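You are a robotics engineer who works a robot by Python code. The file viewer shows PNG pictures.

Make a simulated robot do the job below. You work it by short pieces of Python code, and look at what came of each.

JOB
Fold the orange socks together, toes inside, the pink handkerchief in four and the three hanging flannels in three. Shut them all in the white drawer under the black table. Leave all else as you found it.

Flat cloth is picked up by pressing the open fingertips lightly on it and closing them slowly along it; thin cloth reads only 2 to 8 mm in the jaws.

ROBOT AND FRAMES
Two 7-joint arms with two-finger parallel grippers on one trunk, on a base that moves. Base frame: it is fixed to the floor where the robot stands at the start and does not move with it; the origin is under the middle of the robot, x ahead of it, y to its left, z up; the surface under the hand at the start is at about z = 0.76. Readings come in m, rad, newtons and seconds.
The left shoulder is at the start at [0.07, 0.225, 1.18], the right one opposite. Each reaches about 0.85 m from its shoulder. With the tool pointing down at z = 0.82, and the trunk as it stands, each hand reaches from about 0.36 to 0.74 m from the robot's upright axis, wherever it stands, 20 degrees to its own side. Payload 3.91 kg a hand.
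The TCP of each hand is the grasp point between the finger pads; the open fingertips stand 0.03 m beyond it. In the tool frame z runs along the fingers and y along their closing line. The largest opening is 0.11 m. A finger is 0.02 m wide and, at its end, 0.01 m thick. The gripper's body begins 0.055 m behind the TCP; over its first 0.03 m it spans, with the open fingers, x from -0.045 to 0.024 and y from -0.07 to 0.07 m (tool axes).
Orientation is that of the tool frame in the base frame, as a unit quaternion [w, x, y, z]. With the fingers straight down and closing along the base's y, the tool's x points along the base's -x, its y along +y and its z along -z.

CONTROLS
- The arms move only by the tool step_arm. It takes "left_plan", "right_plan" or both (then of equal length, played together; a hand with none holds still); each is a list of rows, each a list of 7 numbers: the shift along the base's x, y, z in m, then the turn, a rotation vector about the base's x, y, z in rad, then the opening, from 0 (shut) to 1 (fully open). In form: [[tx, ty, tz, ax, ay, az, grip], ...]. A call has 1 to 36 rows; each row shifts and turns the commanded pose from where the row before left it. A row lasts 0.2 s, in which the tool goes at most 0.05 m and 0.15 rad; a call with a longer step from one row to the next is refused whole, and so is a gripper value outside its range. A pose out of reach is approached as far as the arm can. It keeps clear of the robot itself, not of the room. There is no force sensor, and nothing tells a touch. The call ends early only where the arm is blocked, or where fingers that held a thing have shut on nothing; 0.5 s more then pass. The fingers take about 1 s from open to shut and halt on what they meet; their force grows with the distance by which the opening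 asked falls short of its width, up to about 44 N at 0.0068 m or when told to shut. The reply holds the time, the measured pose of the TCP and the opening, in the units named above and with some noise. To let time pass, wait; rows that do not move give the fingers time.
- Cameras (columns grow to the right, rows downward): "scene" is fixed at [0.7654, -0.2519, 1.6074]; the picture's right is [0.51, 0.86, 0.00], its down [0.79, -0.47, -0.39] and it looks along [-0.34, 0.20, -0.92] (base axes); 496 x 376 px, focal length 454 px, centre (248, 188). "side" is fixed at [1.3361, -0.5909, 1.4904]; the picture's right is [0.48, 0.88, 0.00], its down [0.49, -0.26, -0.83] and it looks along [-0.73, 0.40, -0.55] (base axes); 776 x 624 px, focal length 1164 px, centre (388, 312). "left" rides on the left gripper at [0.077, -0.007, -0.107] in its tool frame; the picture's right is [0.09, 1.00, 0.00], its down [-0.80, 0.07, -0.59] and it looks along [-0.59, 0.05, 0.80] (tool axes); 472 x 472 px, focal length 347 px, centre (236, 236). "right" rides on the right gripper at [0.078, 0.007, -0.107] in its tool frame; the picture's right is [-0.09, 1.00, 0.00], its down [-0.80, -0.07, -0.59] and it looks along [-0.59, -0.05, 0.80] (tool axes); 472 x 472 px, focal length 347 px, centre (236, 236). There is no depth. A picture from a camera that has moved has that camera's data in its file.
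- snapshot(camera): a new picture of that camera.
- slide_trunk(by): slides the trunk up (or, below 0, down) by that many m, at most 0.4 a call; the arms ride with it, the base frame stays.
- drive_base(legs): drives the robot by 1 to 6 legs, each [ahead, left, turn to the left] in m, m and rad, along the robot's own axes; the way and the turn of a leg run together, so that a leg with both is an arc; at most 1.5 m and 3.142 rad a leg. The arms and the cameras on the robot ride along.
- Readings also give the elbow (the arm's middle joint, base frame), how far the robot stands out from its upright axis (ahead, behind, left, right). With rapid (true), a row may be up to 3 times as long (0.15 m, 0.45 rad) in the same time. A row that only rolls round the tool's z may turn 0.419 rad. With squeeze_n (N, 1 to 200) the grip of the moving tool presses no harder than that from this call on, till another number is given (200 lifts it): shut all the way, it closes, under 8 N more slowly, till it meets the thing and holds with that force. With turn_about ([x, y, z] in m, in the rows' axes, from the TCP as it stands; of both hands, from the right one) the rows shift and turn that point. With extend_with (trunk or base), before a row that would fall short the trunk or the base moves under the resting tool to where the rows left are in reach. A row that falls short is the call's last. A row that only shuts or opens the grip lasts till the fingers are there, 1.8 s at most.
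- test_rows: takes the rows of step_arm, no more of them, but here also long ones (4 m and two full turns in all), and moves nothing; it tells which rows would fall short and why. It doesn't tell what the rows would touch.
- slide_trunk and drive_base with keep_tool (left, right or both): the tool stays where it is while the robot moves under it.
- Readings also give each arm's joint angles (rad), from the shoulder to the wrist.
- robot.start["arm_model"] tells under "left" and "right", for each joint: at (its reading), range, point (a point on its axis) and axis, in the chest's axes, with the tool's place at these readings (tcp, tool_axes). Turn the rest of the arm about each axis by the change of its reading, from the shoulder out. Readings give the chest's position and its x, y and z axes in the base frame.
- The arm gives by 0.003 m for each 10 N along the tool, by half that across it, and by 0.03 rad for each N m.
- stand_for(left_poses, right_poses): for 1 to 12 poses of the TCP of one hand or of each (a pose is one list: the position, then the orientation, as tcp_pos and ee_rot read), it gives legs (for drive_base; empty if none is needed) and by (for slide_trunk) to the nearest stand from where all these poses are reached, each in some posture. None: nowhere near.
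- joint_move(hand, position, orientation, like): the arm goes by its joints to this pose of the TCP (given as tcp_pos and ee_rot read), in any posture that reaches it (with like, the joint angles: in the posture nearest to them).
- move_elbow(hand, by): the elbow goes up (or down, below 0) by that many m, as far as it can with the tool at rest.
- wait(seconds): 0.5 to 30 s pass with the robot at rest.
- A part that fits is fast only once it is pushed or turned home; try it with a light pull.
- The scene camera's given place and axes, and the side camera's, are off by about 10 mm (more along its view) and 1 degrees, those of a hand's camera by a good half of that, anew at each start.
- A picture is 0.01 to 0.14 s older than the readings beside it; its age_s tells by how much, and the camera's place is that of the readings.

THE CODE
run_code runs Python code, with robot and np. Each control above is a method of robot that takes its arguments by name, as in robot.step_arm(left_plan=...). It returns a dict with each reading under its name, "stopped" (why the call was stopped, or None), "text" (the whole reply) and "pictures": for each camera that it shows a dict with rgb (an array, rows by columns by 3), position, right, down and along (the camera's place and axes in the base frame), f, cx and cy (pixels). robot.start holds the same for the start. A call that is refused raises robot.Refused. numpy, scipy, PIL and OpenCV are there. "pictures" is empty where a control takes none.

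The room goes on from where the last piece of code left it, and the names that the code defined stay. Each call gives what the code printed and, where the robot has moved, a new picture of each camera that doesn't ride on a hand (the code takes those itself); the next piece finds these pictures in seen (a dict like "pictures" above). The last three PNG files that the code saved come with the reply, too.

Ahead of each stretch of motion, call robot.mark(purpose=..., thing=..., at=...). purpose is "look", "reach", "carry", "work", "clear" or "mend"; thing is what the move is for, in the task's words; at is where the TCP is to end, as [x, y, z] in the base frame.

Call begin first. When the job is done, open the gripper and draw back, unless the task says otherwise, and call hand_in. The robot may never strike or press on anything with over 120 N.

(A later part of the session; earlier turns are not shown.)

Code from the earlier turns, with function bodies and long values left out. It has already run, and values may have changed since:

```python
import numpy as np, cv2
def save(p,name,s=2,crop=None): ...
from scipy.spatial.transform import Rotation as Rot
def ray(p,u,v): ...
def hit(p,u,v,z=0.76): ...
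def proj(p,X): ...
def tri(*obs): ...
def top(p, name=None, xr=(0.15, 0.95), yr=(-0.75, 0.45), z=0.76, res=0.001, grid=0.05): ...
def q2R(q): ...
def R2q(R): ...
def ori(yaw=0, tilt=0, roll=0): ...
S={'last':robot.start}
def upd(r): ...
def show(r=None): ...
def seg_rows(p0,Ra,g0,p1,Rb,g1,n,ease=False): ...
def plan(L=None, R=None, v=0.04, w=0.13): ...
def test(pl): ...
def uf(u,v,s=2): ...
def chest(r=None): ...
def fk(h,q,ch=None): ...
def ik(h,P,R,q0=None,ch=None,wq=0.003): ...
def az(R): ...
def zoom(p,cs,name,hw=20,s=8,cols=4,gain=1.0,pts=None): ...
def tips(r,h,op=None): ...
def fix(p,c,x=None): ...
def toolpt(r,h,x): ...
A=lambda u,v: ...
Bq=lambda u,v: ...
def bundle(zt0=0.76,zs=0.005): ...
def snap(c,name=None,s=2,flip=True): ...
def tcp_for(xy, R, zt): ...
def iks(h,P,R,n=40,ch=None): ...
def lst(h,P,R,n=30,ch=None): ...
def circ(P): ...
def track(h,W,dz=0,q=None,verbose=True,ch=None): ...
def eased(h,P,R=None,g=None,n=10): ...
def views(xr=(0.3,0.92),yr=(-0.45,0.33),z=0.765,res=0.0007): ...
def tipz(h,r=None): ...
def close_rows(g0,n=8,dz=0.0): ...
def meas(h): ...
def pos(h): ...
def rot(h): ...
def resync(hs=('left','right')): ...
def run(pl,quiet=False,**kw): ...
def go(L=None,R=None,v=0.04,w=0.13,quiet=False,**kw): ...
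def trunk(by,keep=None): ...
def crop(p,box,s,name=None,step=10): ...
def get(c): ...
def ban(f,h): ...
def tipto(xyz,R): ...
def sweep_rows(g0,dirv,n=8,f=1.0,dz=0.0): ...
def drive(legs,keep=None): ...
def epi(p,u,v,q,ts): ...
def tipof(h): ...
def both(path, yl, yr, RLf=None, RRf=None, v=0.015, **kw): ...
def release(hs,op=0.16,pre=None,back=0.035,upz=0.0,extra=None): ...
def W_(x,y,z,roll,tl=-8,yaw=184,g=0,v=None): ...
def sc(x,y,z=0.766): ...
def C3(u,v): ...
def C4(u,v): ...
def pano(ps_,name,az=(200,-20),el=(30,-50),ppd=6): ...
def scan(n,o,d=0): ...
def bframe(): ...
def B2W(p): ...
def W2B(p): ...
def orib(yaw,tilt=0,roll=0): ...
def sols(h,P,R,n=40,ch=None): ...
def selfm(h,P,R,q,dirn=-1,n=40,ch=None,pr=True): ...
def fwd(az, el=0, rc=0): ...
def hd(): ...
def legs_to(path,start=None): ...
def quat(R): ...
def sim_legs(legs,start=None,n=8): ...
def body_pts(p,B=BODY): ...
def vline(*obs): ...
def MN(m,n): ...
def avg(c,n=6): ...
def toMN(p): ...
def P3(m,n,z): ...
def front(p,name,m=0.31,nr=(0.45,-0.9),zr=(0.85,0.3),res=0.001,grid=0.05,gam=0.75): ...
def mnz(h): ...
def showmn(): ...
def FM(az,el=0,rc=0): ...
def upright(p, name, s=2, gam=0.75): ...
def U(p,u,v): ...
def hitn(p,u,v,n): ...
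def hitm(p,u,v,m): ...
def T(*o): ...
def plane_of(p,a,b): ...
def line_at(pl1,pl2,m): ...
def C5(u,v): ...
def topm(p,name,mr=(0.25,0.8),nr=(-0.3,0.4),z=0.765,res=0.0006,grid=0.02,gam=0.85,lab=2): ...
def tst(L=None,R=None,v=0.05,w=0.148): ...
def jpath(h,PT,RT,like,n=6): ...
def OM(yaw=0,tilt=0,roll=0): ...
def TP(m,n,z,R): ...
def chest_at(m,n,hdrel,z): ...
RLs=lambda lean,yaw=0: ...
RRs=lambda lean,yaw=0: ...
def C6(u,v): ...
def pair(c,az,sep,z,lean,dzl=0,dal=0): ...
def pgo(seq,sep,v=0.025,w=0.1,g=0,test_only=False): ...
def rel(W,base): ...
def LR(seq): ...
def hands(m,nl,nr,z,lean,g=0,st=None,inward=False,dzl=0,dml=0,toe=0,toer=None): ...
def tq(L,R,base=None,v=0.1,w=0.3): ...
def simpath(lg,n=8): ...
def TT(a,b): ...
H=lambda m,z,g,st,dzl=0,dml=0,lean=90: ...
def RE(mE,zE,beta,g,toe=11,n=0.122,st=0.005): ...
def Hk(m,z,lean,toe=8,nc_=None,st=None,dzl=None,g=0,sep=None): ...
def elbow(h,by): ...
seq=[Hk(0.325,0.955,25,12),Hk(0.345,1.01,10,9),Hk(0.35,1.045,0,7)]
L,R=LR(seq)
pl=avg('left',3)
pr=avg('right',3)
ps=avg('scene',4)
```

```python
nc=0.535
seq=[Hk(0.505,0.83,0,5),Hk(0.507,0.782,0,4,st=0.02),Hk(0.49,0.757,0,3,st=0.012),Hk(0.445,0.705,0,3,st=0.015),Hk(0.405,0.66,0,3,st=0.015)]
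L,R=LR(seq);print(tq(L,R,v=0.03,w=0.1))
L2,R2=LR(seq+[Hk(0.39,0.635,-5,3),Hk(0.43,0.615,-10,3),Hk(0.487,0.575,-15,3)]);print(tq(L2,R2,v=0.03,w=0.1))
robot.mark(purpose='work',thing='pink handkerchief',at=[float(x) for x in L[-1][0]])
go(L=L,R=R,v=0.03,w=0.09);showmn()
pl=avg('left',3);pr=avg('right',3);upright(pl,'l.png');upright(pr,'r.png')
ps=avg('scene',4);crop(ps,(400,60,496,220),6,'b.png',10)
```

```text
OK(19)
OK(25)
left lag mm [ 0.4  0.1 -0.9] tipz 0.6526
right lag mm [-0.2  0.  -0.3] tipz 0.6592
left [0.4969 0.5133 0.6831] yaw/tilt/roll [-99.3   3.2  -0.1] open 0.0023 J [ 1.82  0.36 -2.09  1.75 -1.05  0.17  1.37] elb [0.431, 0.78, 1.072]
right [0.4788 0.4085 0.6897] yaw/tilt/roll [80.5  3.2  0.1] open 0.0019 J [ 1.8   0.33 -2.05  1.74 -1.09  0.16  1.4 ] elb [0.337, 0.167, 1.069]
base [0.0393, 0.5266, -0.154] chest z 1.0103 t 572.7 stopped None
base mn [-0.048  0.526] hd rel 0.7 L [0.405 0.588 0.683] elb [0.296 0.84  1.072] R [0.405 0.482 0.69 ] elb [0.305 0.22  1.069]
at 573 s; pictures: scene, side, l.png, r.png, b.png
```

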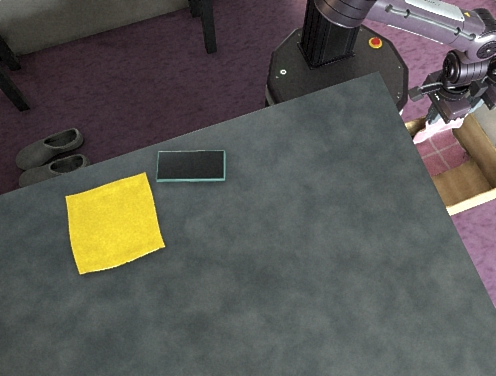

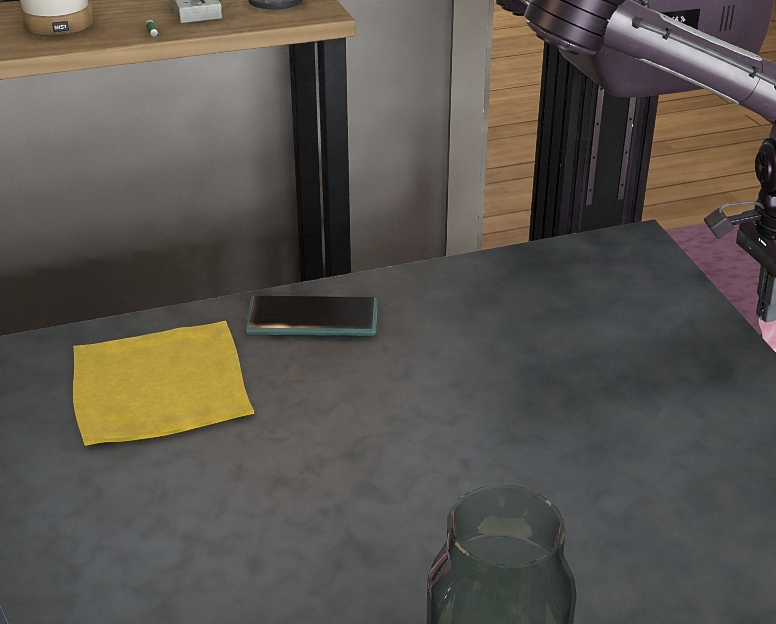

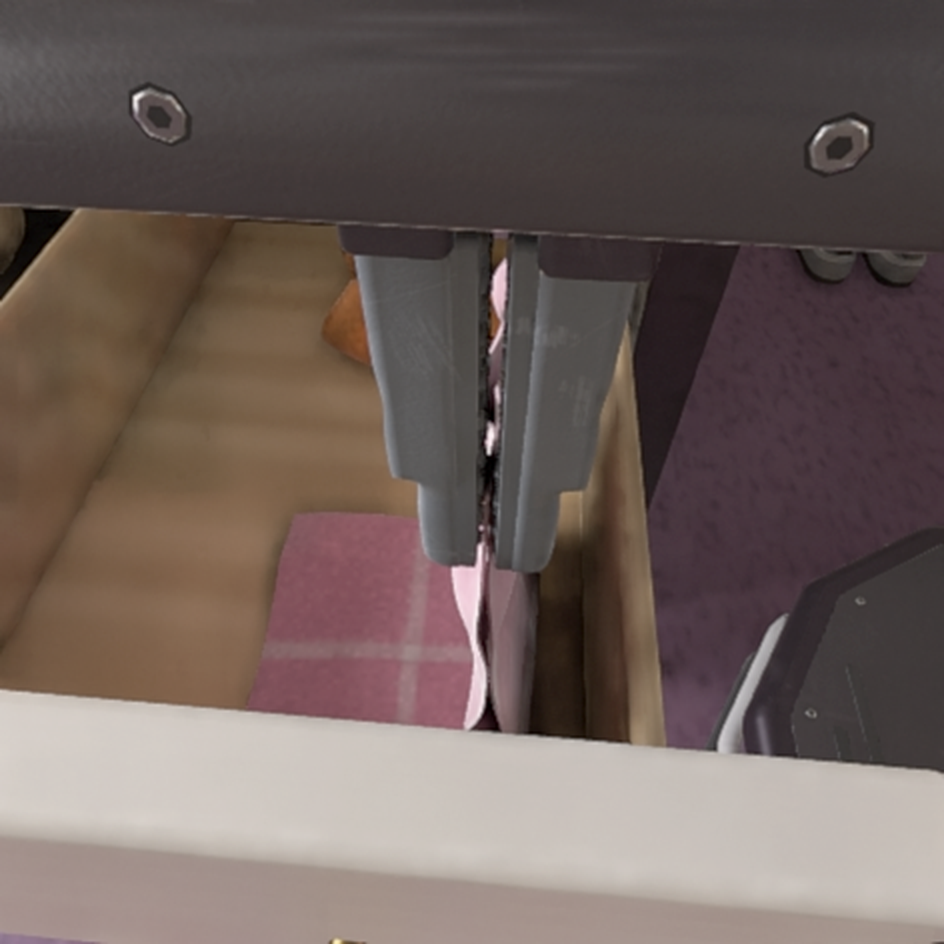

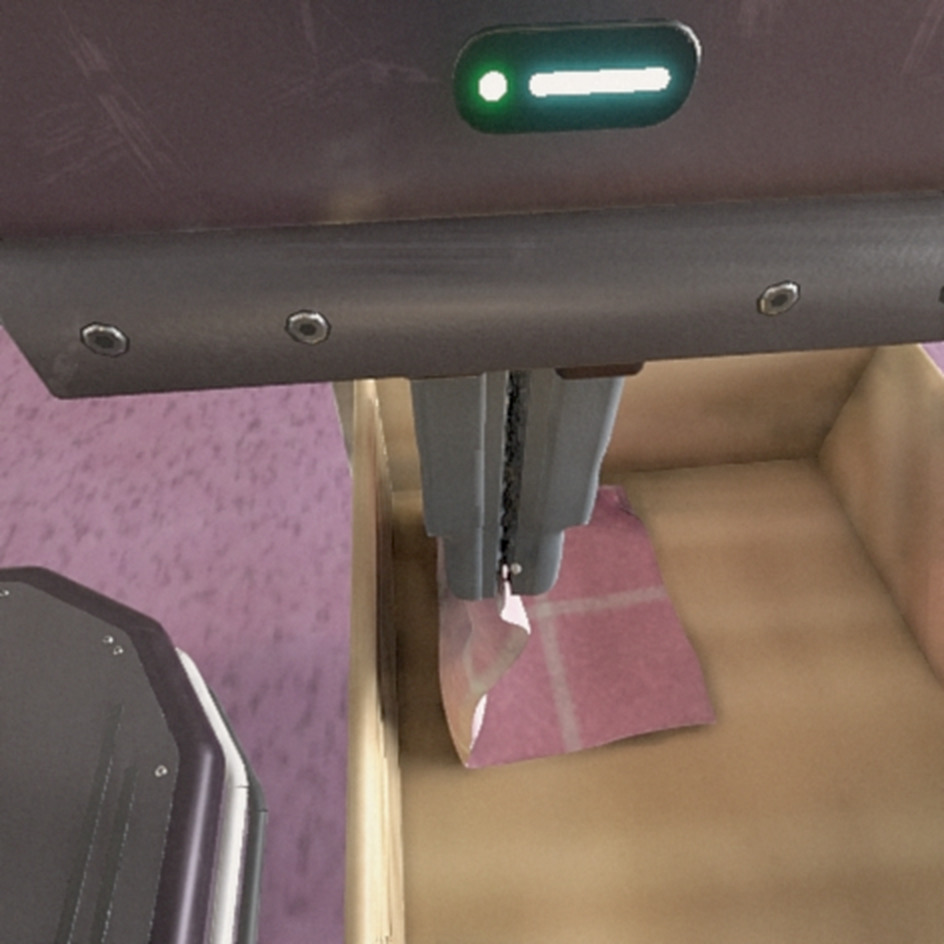

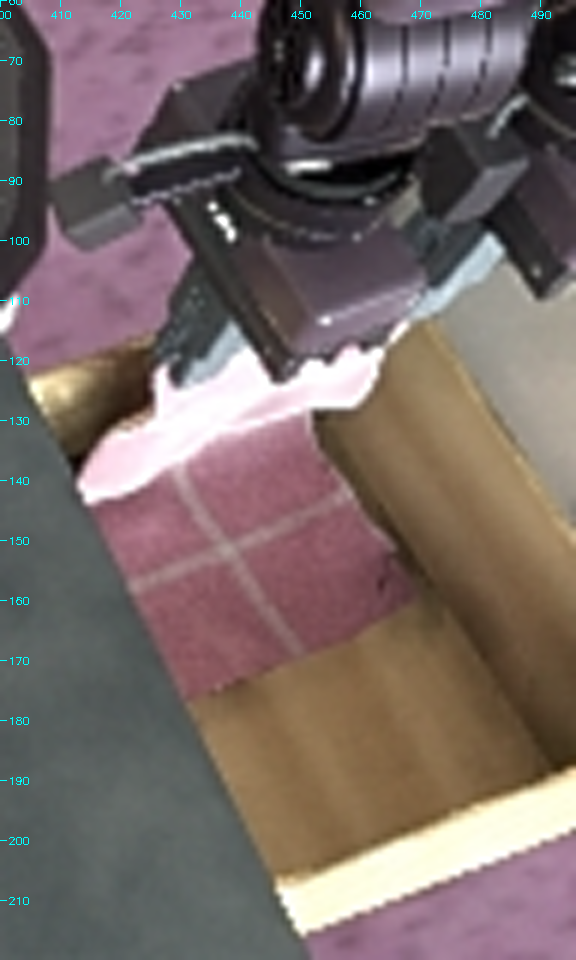

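```python
for nm,p,uv in [('end R',pr,(716,722)),('end stripe',pr,(667,592)),('end L',pr,(645,520)),('stripe R',pr,(574,749)),('bend R',pr,(470,767)),('end R by left',pl,(295,515)),('end stripe by left',pl,(263,651))]:
    print(nm,toMN(hit(*U(p,*uv),0.516)))
for uv in [(469,160),(450,169.5),(458,142)]: print(toMN(hit(ps,*uv,0.516)))
topm(pr,'t.png',(0.34,0.63),(0.38,0.66),0.516,0.0004,0.02)
```

```text
end R [0.496 0.489 0.516]
end stripe [0.492 0.548 0.516]
end L [0.492 0.589 0.516]
stripe R [0.438 0.483 0.516]
bend R [0.396 0.48  0.516]
end R by left [0.497 0.494 0.516]
end stripe by left [0.493 0.558 0.516]
[0.489 0.612 0.516]
[0.496 0.55  0.516]
[0.431 0.613 0.516]
at 573 s; pictures: t.png
```

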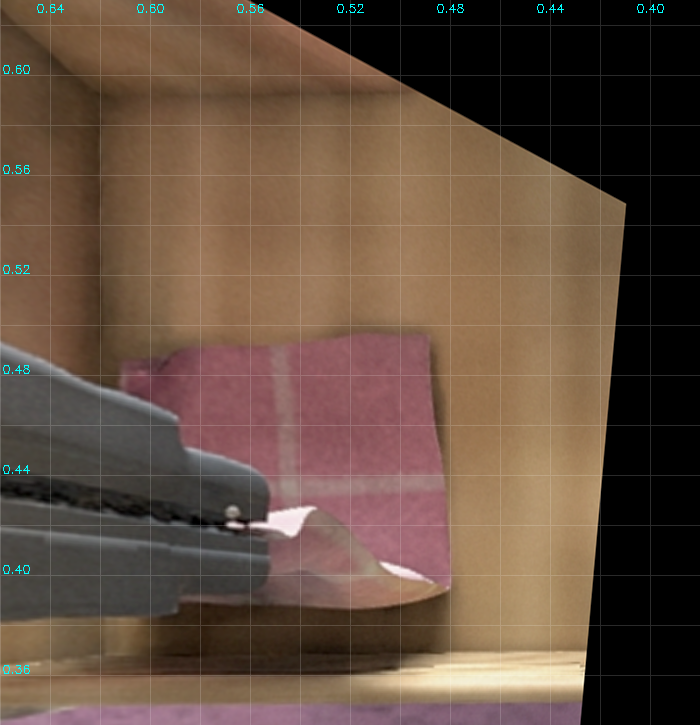

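```python
nc=0.541
seq=[Hk(0.391,0.641,0,2,st=0.012),Hk(0.397,0.630,-3,1,st=0.01),Hk(0.425,0.615,-7,0,st=0.012),Hk(0.452,0.595,-10,0,st=0.012),Hk(0.468,0.579,-10,0,st=0.01)]
L,R=LR(seq);print(tq(L,R,v=0.03,w=0.1))
robot.mark(purpose='work',thing='pink handkerchief',at=[float(x) for x in L[-1][0]])
go(L=L,R=R,v=0.03,w=0.09);showmn()
pl=avg('left',3);pr=avg('right',3);upright(pl,'l.png');upright(pr,'r.png')
ps=avg('scene',4);crop(ps,(400,60,496,220),6,'b.png',10)
```

```text
OK(14)
STOPPED stopped in row 14 (left hand): the arm was blocked (arm near the other arm); the commanded pose is now the measured one clock: 577.1
left_tcp_pos: [0.554, 0.507, 0.6129]
left_ee_rot: [-0.064, 0.76, 0.645, -0.054]
left_opening: 0.0023
left_joint angles: [1.766, 0.021, -2.459, 1.269, -0.796, 0.581, 1.312]
left_elbow: [0.433, 0.683, 1.053]
right_tcp_pos: [0.5387, 0.4063, 0.6178]
right_ee_rot: [-0.054, -0.643, 0.761, 0.068]
right_opening: 0.0019
right_joint angles: [1.81, -0.08, -2.55, 1.251, -0.658, 0.67, 1.459]
right_elbow: [0.365, 0.28, 1.064]
left joints allow a turn about the tool's z of: [2.618, 0.0]
right joints allow a turn about the tool's z of: [0.0, -2.618]
trunk travel left (down, up): [-0.506, 0.434]
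robot x, y, heading: [0.0393, 0.5266, -0.154]
stands out: [0.6, 0.26, 0.29, 0.28]
chest position: [0.0407, 0.5246, 1.0097]
chest axes: [[0.9875, -0.1575, -0.0048], [0.1575, 0.9875, -0.0001], [0.0048, -0.0007, 1.0]]
stopped in row 14 (left hand): the arm was blocked (arm near the other arm); the commanded pose is now the measured one
left lag mm [0. 0. 0.] tipz 0.5815
right lag mm [0. 0. 0.] tipz 0.5863
left [0.554  0.507  0.6129] yaw/tilt/roll [-99.4  -0.   -9.6] open 0.0023 J [ 1.77  0.02 -2.46  1.27 -0.8   0.58  1.31] elb [0.433, 0.683, 1.053]
right [0.5387 0.4063 0.6178] yaw/tilt/roll [80.4  0.3 10. ] open 0.0019 J [ 1.81 -0.08 -2.55  1.25 -0.66  0.67  1.46] elb [0.365, 0.28, 1.064]
base [0.0393, 0.5266, -0.154] chest z 1.0097 t 577.1 stopped stopped in row 14 (left hand): the arm was blocked (arm near the other arm); the commanded pose is now the measured one
base mn [-0.048  0.526] hd rel 0.7 L [0.463 0.591 0.613] elb [0.314 0.745 1.053] R [0.464 0.49  0.618] elb [0.314 0.336 1.064]
at 577 s; pictures: scene, side, l.png, r.png, b.png
```

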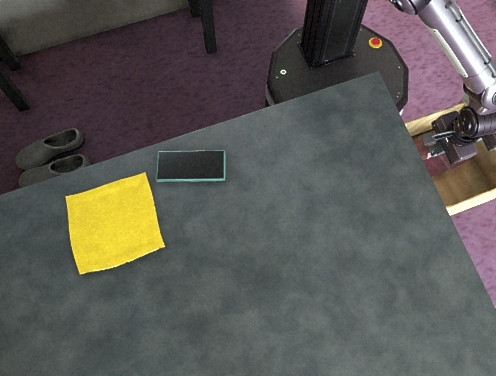

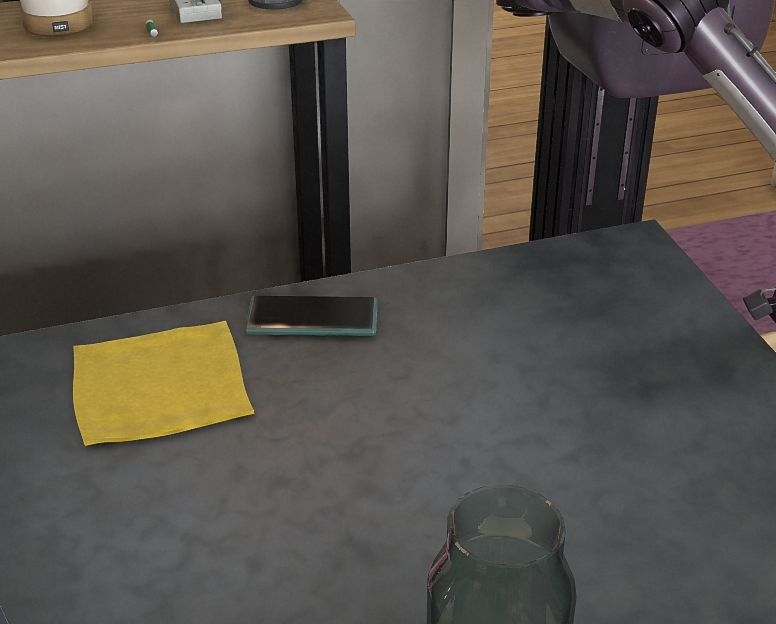

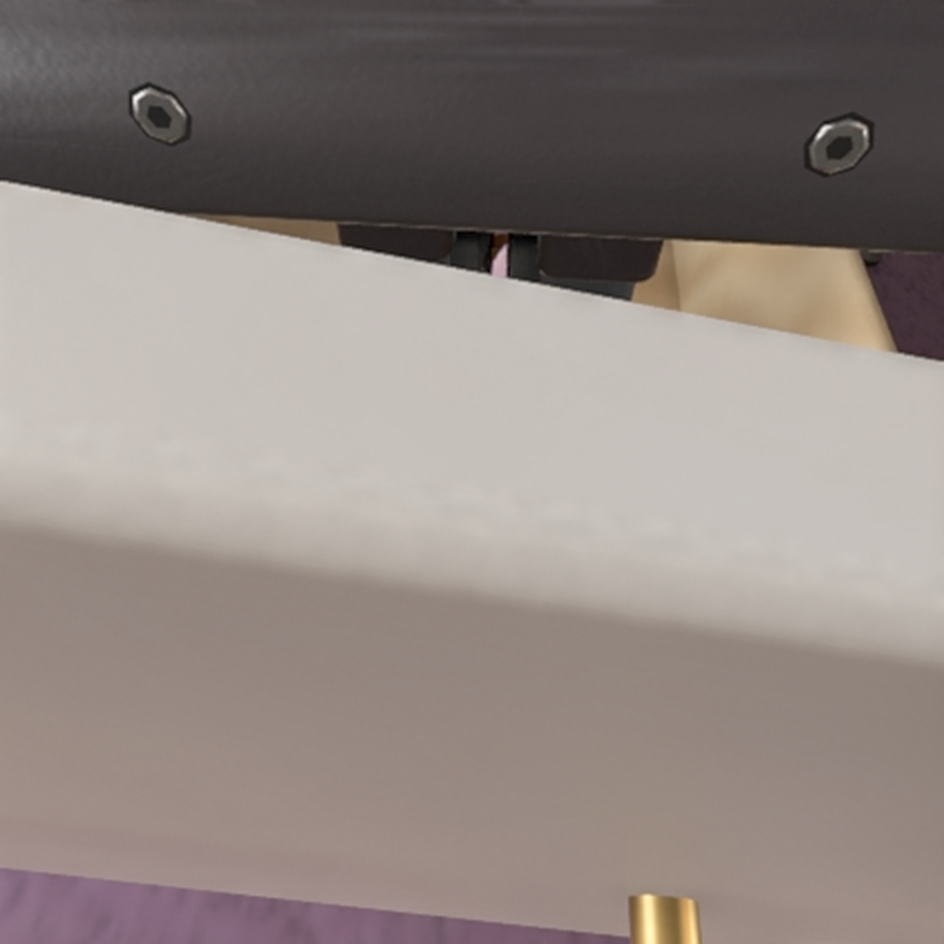

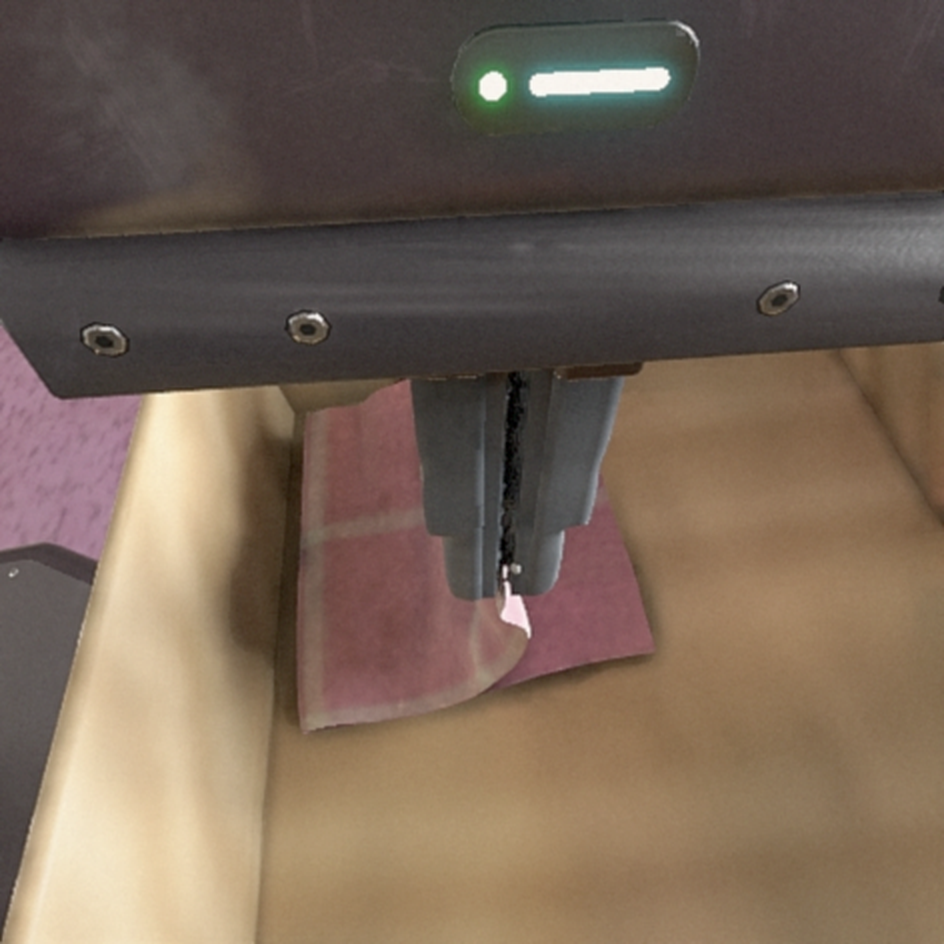

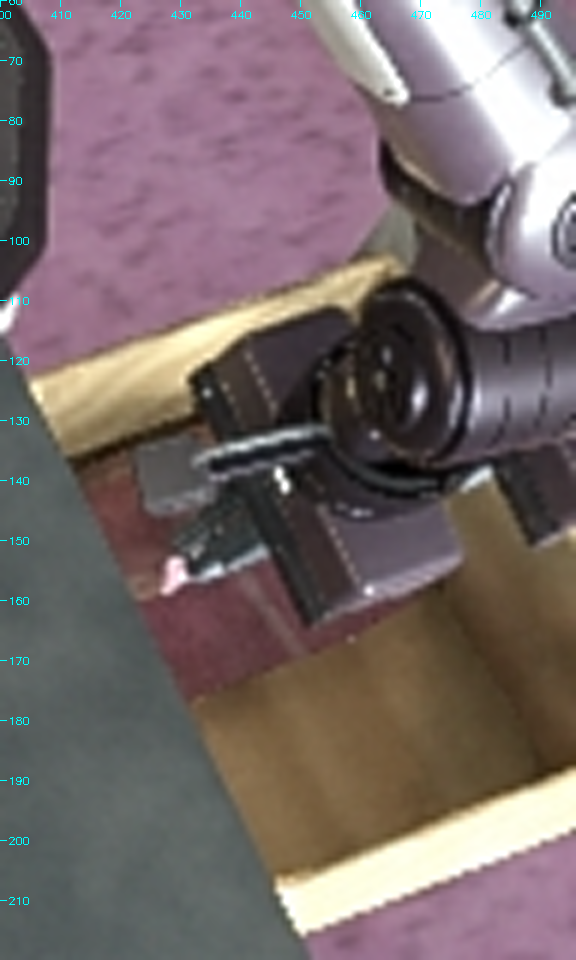

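```python
seq=[Hk(0.466,0.585,-8,4,st=0.006),Hk(0.48,0.581,-8,4,st=0.006,dzl=-0.004)]
L,R=LR(seq);print(tq(L,R,v=0.03,w=0.05))
robot.mark(purpose='work',thing='pink handkerchief',at=[float(x) for x in L[-1][0]])
go(L=L,R=R,v=0.03,w=0.05);showmn()
pr=avg('right',3);upright(pr,'r.png')
for nm,p,uv in [('fold R',pr,(304,733))]:
    print(nm,toMN(hit(*U(p,*uv),0.516)))
topm(pr,'t.png',(0.34,0.63),(0.38,0.66),0.516,0.0004,0.02)
```

```text
OK(5)
left lag mm [-0.2 -0.3 -0.4] tipz 0.5744
right lag mm [-0.2 -0.1 -0.4] tipz 0.5783
left [0.5746 0.5064 0.6062] yaw/tilt/roll [-99.1   3.9  -7.8] open 0.0023 J [ 1.67  0.1  -2.33  1.18 -0.88  0.51  1.16] elb [0.439, 0.705, 1.028]
right [0.5578 0.4007 0.6102] yaw/tilt/roll [80.   3.8  8.3] open 0.0019 J [ 1.72  0.   -2.44  1.17 -0.76  0.6   1.31] elb [0.367, 0.258, 1.041]
base [0.0393, 0.5266, -0.154] chest z 1.0107 t 578.8 stopped None
base mn [-0.048  0.526] hd rel 0.7 L [0.483 0.594 0.606] elb [0.317 0.768 1.028] R [0.484 0.487 0.61 ] elb [0.319 0.315 1.041]
fold R [0.412 0.48  0.516]
at 579 s; pictures: scene, side, r.png, t.png
```

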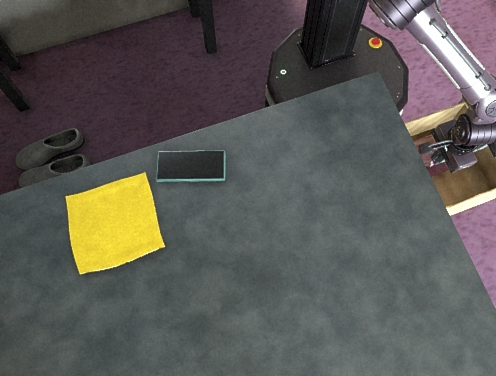

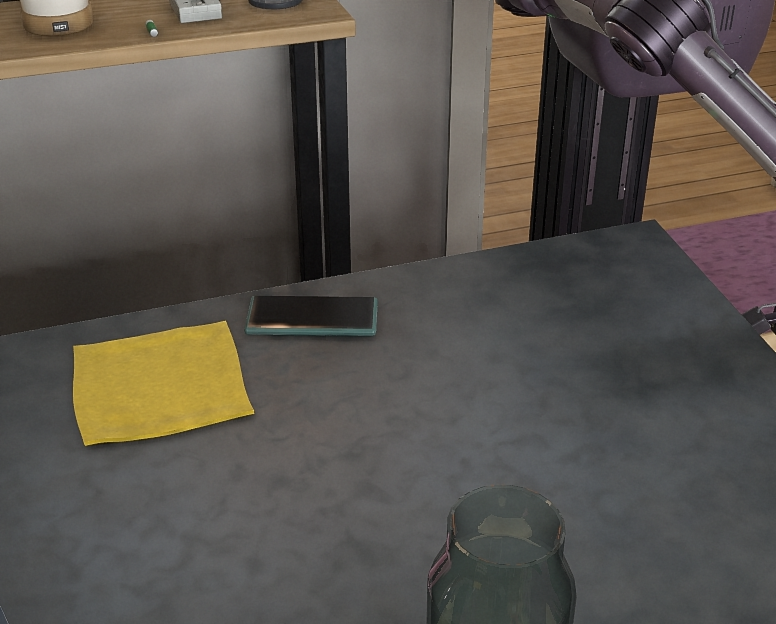

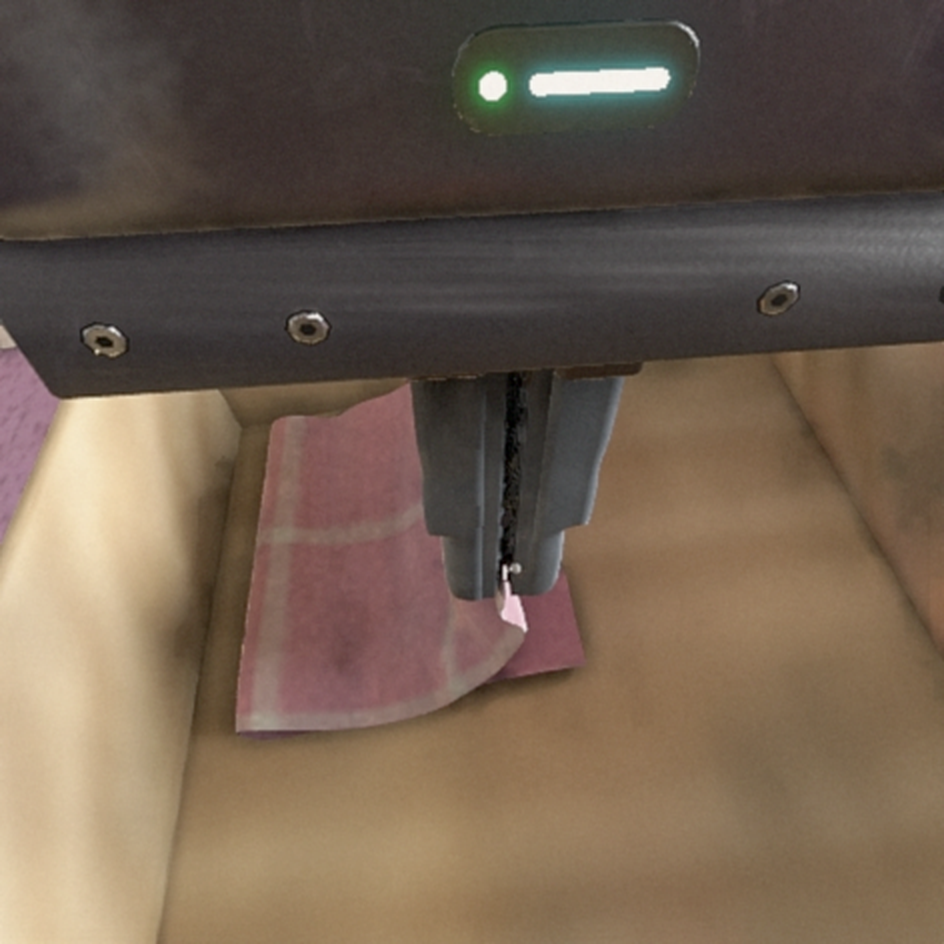

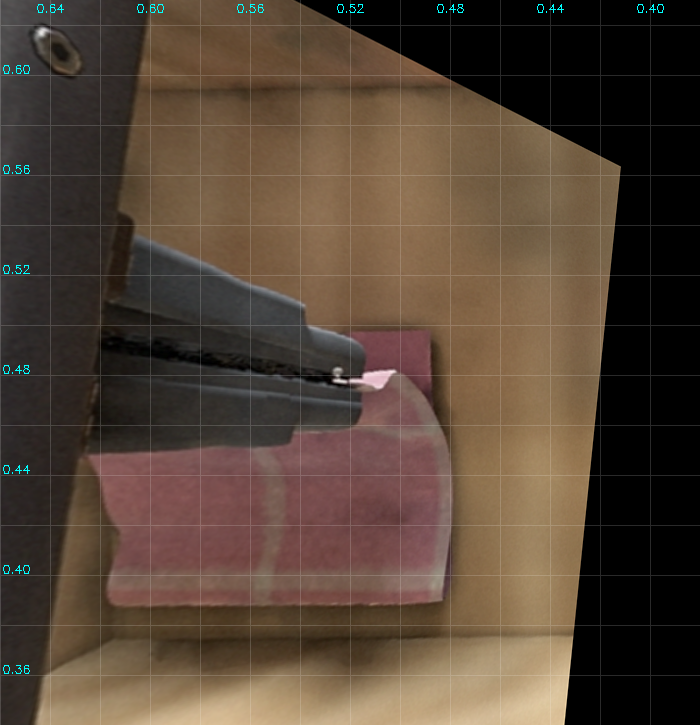

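```python
seq=[Hk(0.44,0.612,-5,5,st=0.02),Hk(0.402,0.643,0,5,st=0.02),Hk(0.382,0.646,0,5,st=0.012),Hk(0.381,0.632,0,5,st=0.008),Hk(0.398,0.619,-3,5,st=0.012),Hk(0.428,0.596,-6,5,st=0.012),Hk(0.445,0.582,-8,5,st=0.01,dzl=-0.004)]
L,R=LR(seq);print(tq(L,R,v=0.03,w=0.07))
robot.mark(purpose='mend',thing='pink handkerchief',at=[float(x) for x in L[-1][0]])
go(L=L,R=R,v=0.03,w=0.07);showmn()
pr=avg('right',3);upright(pr,'r.png')
topm(pr,'t.png',(0.34,0.63),(0.38,0.66),0.516,0.0004,0.02)
```

```text
OK(19)
left lag mm [-0.5 -0.3 -0.5] tipz 0.575
right lag mm [0.  0.3 0. ] tipz 0.5796
left [0.5399 0.5127 0.6071] yaw/tilt/roll [-99.    5.2  -8.2] open 0.0023 J [ 1.65  0.22 -2.21  1.35 -0.94  0.37  1.17] elb [0.441, 0.74, 1.023]
right [0.5234 0.4064 0.6116] yaw/tilt/roll [80.   5.   8.3] open 0.0019 J [ 1.67  0.14 -2.23  1.32 -0.92  0.4   1.24] elb [0.36, 0.218, 1.028]
base [0.0393, 0.5266, -0.154] chest z 1.0111 t 583.1 stopped None
base mn [-0.048  0.526] hd rel 0.7 L [0.448 0.595 0.607] elb [0.313 0.803 1.023] R [0.449 0.487 0.612] elb [0.319 0.274 1.028]
at 583 s; pictures: scene, side, r.png, t.png
```

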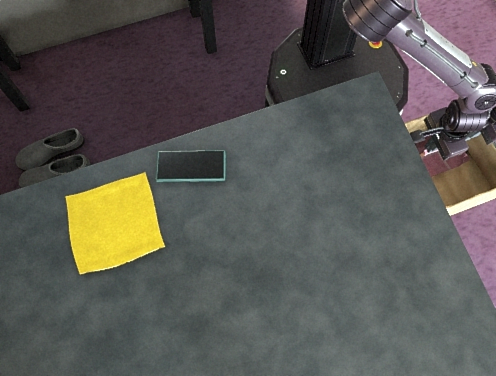

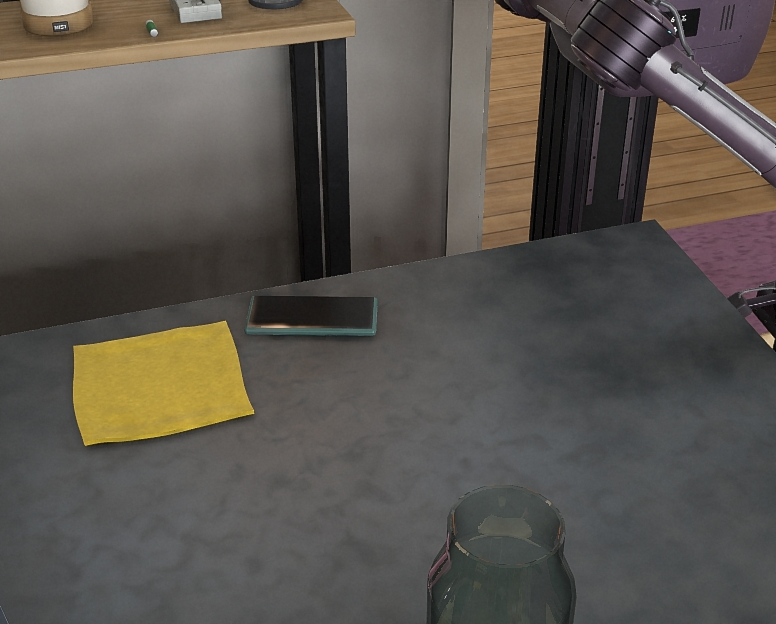

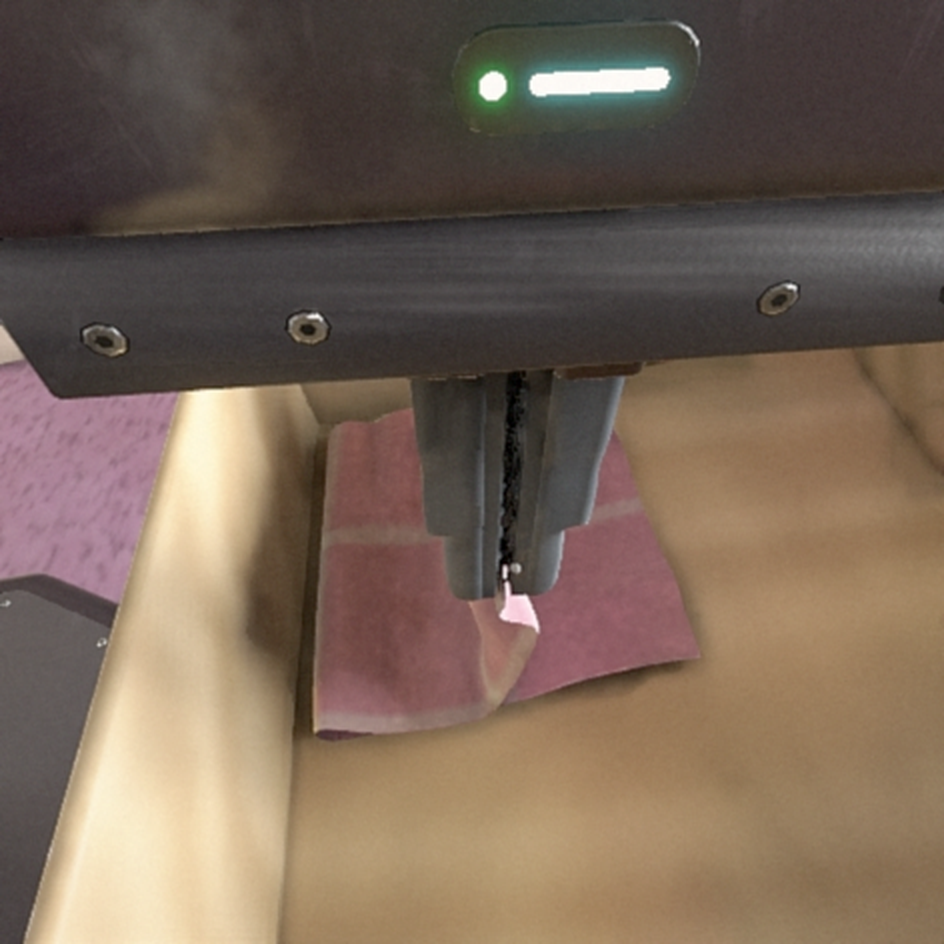

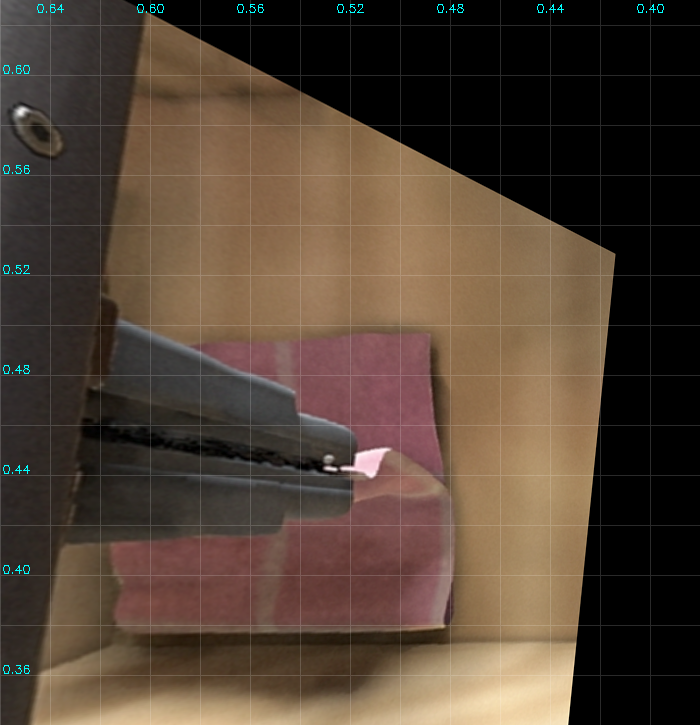

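```python
def LH(m,n,z,lean,toe=0,g=0,st=None): R_=OM(-90,0,lean)*Rot.from_euler('y',-toe,degrees=True);return (TP(m,n,z,R_),R_,g)+((st,) if st else ())
def RH(m,n,z,lean,toe=0,g=0,st=None): R_=OM(90,0,-lean)*Rot.from_euler('y',-toe,degrees=True);return (TP(m,n,z,R_),R_,g)+((st,) if st else ())
L=[LH(0.452,0.59,0.577,-5,5,st=0.01),LH(0.461,0.584,0.577,-2,5,st=0.01)]
R=[RH(0.467,0.49,0.558,-12,7,st=0.01),RH(0.487,0.493,0.534,-16,8,st=0.01)]
print(tq(L,R,v=0.02,w=0.05))
for h,W in (('left',L),('right',R)):
    q=track(h,[(w[0],w[1]) for w in W],verbose=False);print(h,q.round(2),[toMN(x).tolist() for x in fk(h,q)[2][3:]])
for h in ('left','right'): print([toMN(x).tolist() for x in fk(h,np.array(S['last'][h+'_joint angles']))[2][3:]])
```

```text
OK(8)
left [ 1.65  0.21 -2.21  1.35 -0.9   0.27  1.19] [[0.314, 0.799, 1.022], [0.453, 0.602, 0.869], [0.469, 0.603, 0.796], [0.467, 0.598, 0.741]]
right [ 1.39 -0.13 -2.32  0.57 -1.05  0.78  0.89] [[0.309, 0.356, 0.944], [0.524, 0.488, 0.81], [0.547, 0.462, 0.743], [0.532, 0.47, 0.691]]
[[0.313, 0.804, 1.022], [0.456, 0.61, 0.87], [0.471, 0.613, 0.796], [0.463, 0.608, 0.742]]
[[0.32, 0.276, 1.028], [0.455, 0.475, 0.874], [0.473, 0.472, 0.802], [0.465, 0.477, 0.747]]
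at 583 s; pictures: scene, side
```

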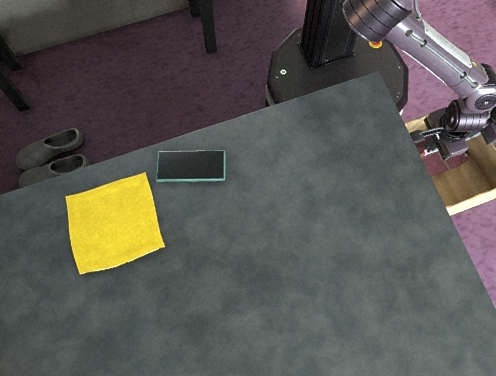

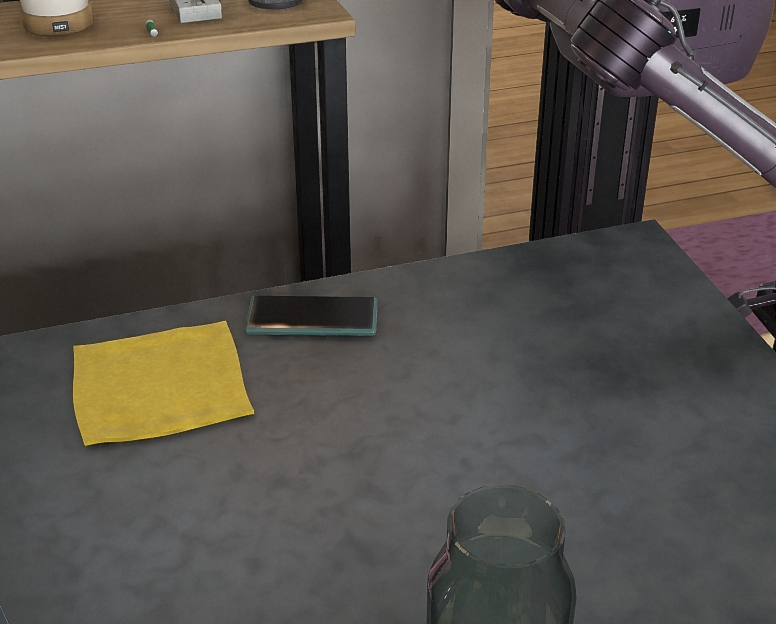

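```python
L+= [LH(0.461,0.584,0.577,-2,5,0.14)]*3+[LH(0.48,0.586,0.579,-2,5,0.16,st=0.007),LH(0.485,0.594,0.61,0,6,0.16,st=0.016)]
R+= [R[-1]]*5
robot.mark(purpose='work',thing='pink handkerchief',at=[float(x) for x in R[-1][0]])
go(L=L,R=R,v=0.02,w=0.05);showmn()
pr=avg('right',3);upright(pr,'r.png');pl=avg('left',3);upright(pl,'l.png')
topm(pr,'t.png',(0.34,0.63),(0.38,0.66),0.518,0.0004,0.02)
```

```text
left lag mm [-0.2 -0.3 -0.8] tipz 0.6081
right lag mm [0.7 0.1 0.7] tipz 0.5304
left [0.5767 0.5086 0.639 ] yaw/tilt/roll [-99.5   5.8  -0.3] open 0.0182 J [ 1.71  0.26 -2.18  1.38 -0.94  0.28  1.16] elb [0.439, 0.751, 1.041]
right [0.5698 0.4005 0.5633] yaw/tilt/roll [78.4  7.6 16.2] open 0.0019 J [ 1.43 -0.1  -2.34  0.66 -1.    0.77  0.96] elb [0.365, 0.289, 0.955]
base [0.0393, 0.5266, -0.154] chest z 1.0104 t 587.7 stopped None
base mn [-0.048  0.526] hd rel 0.7 L [0.485 0.597 0.639] elb [0.309 0.813 1.041] R [0.496 0.489 0.563] elb [0.312 0.345 0.955]
at 588 s; pictures: scene, side, r.png, l.png, t.png
```

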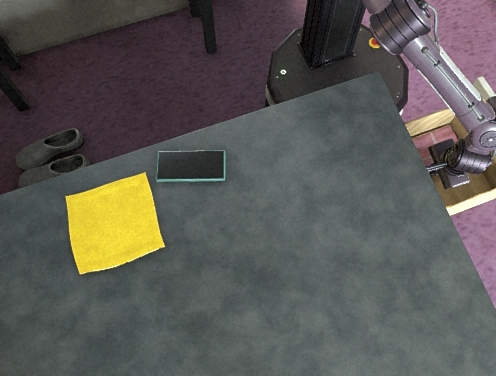

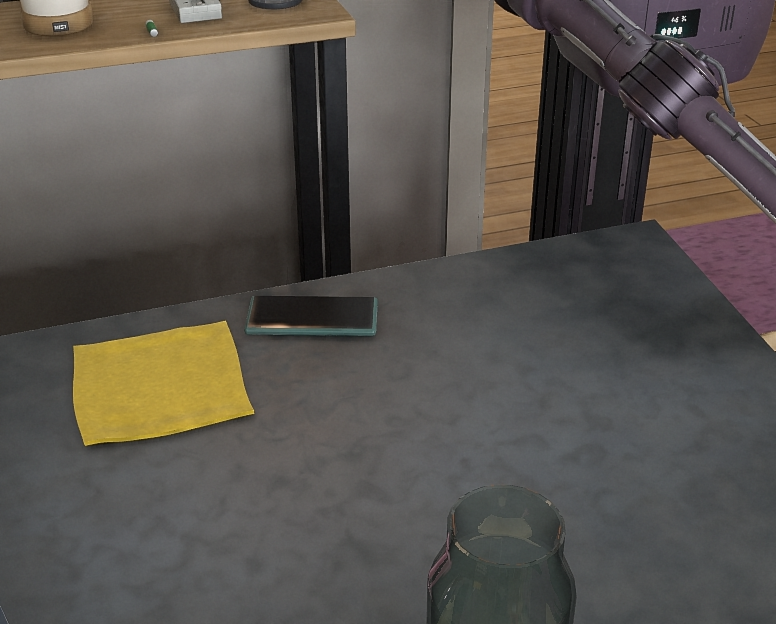

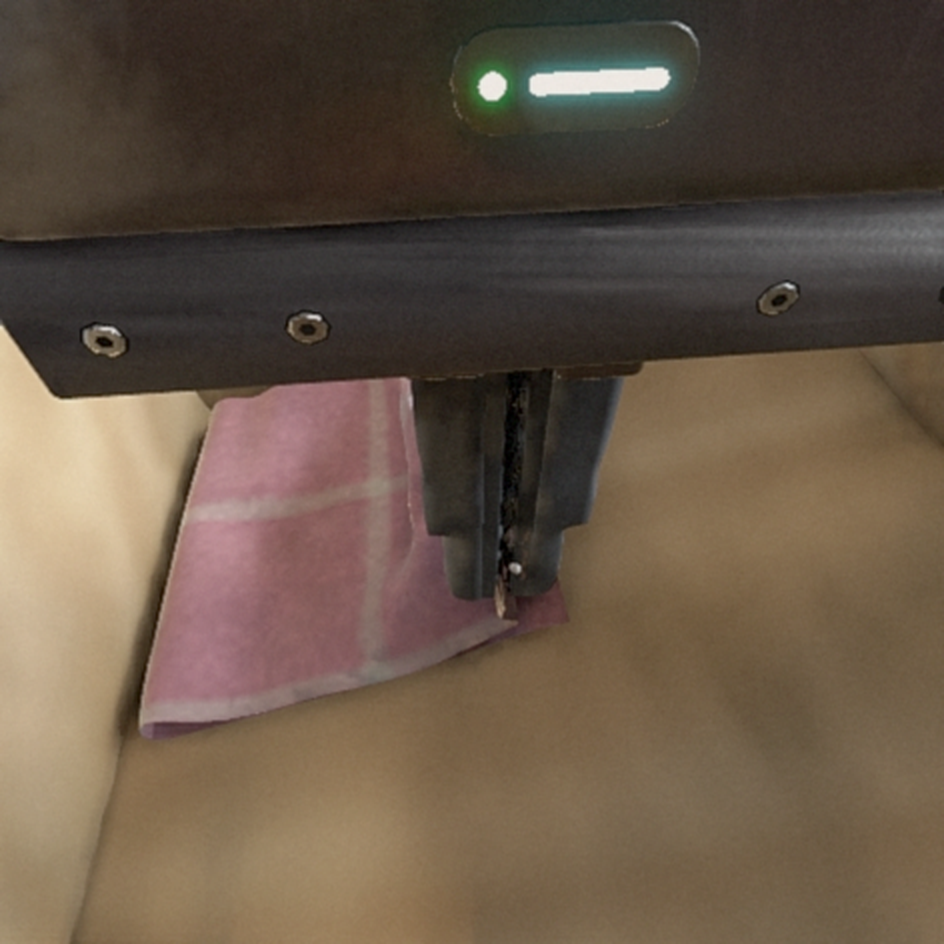

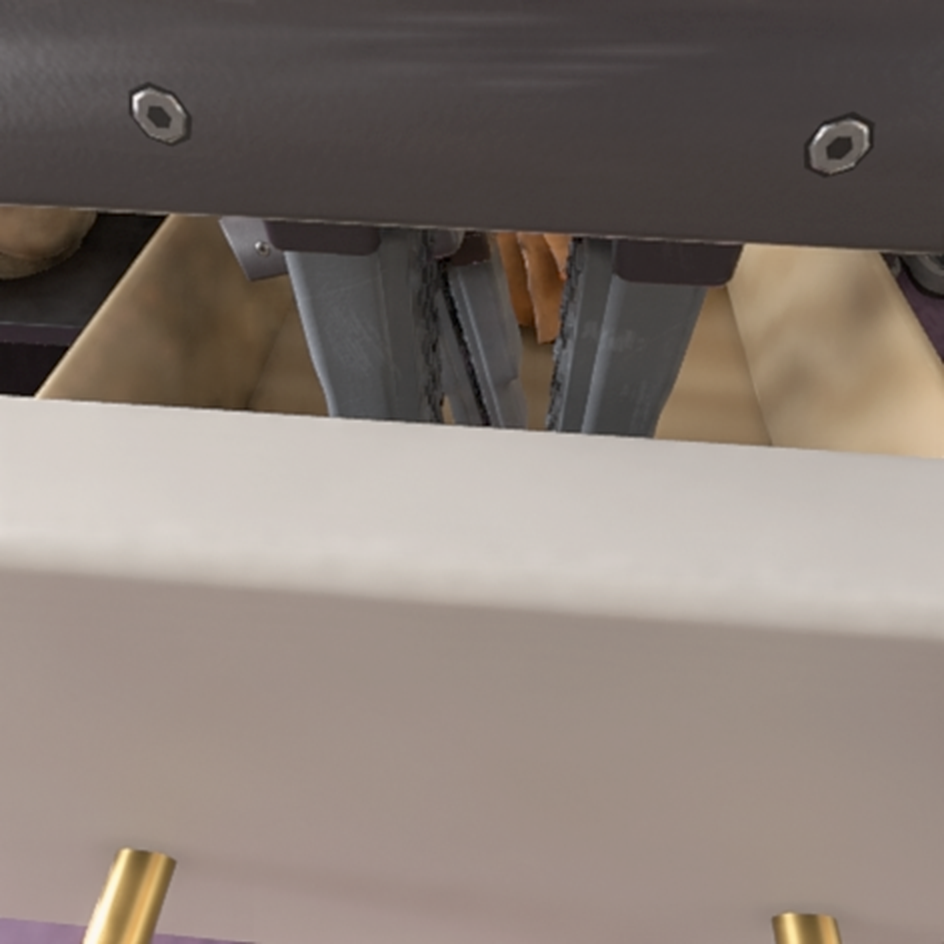

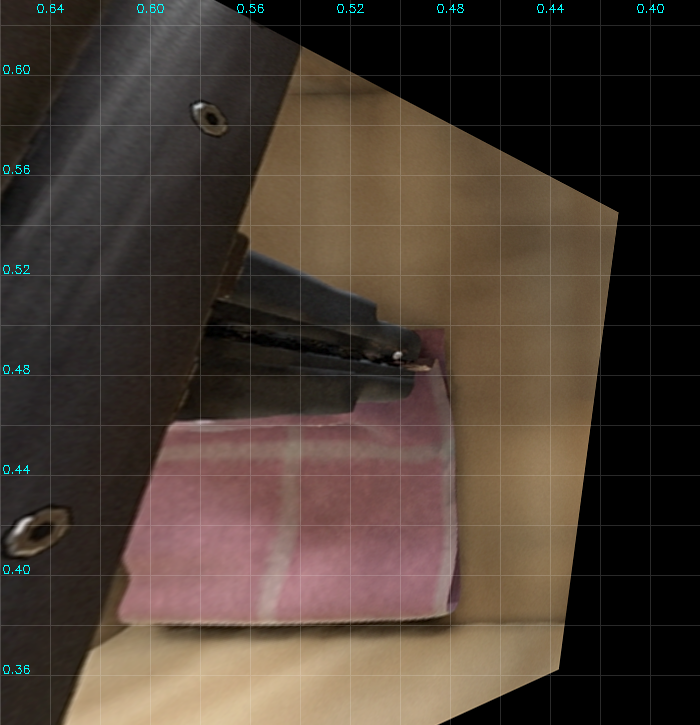

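```python
L=[LH(0.485,0.597,0.70,0,6,0.2,st=0.04),LH(0.45,0.615,0.76,8,6,0.3,st=0.04)]
robot.mark(purpose='clear',thing='pink handkerchief',at=[float(x) for x in L[-1][0]])
go(L=L,v=0.04,w=0.1,quiet=True);showmn()
pl=avg('left',3);upright(pl,'l.png');ps=avg('scene',4);crop(ps,(400,90,496,220),7,'b.png',10)
topm(pl,'t.png',(0.34,0.63),(0.38,0.66),0.518,0.0004,0.02)
```

```text
base mn [-0.048  0.526] hd rel 0.7 L [0.446 0.618 0.789] elb [0.259 0.883 1.129] R [0.496 0.489 0.563] elb [0.312 0.346 0.954]
at 589 s; pictures: scene, side, l.png, b.png, t.png
```

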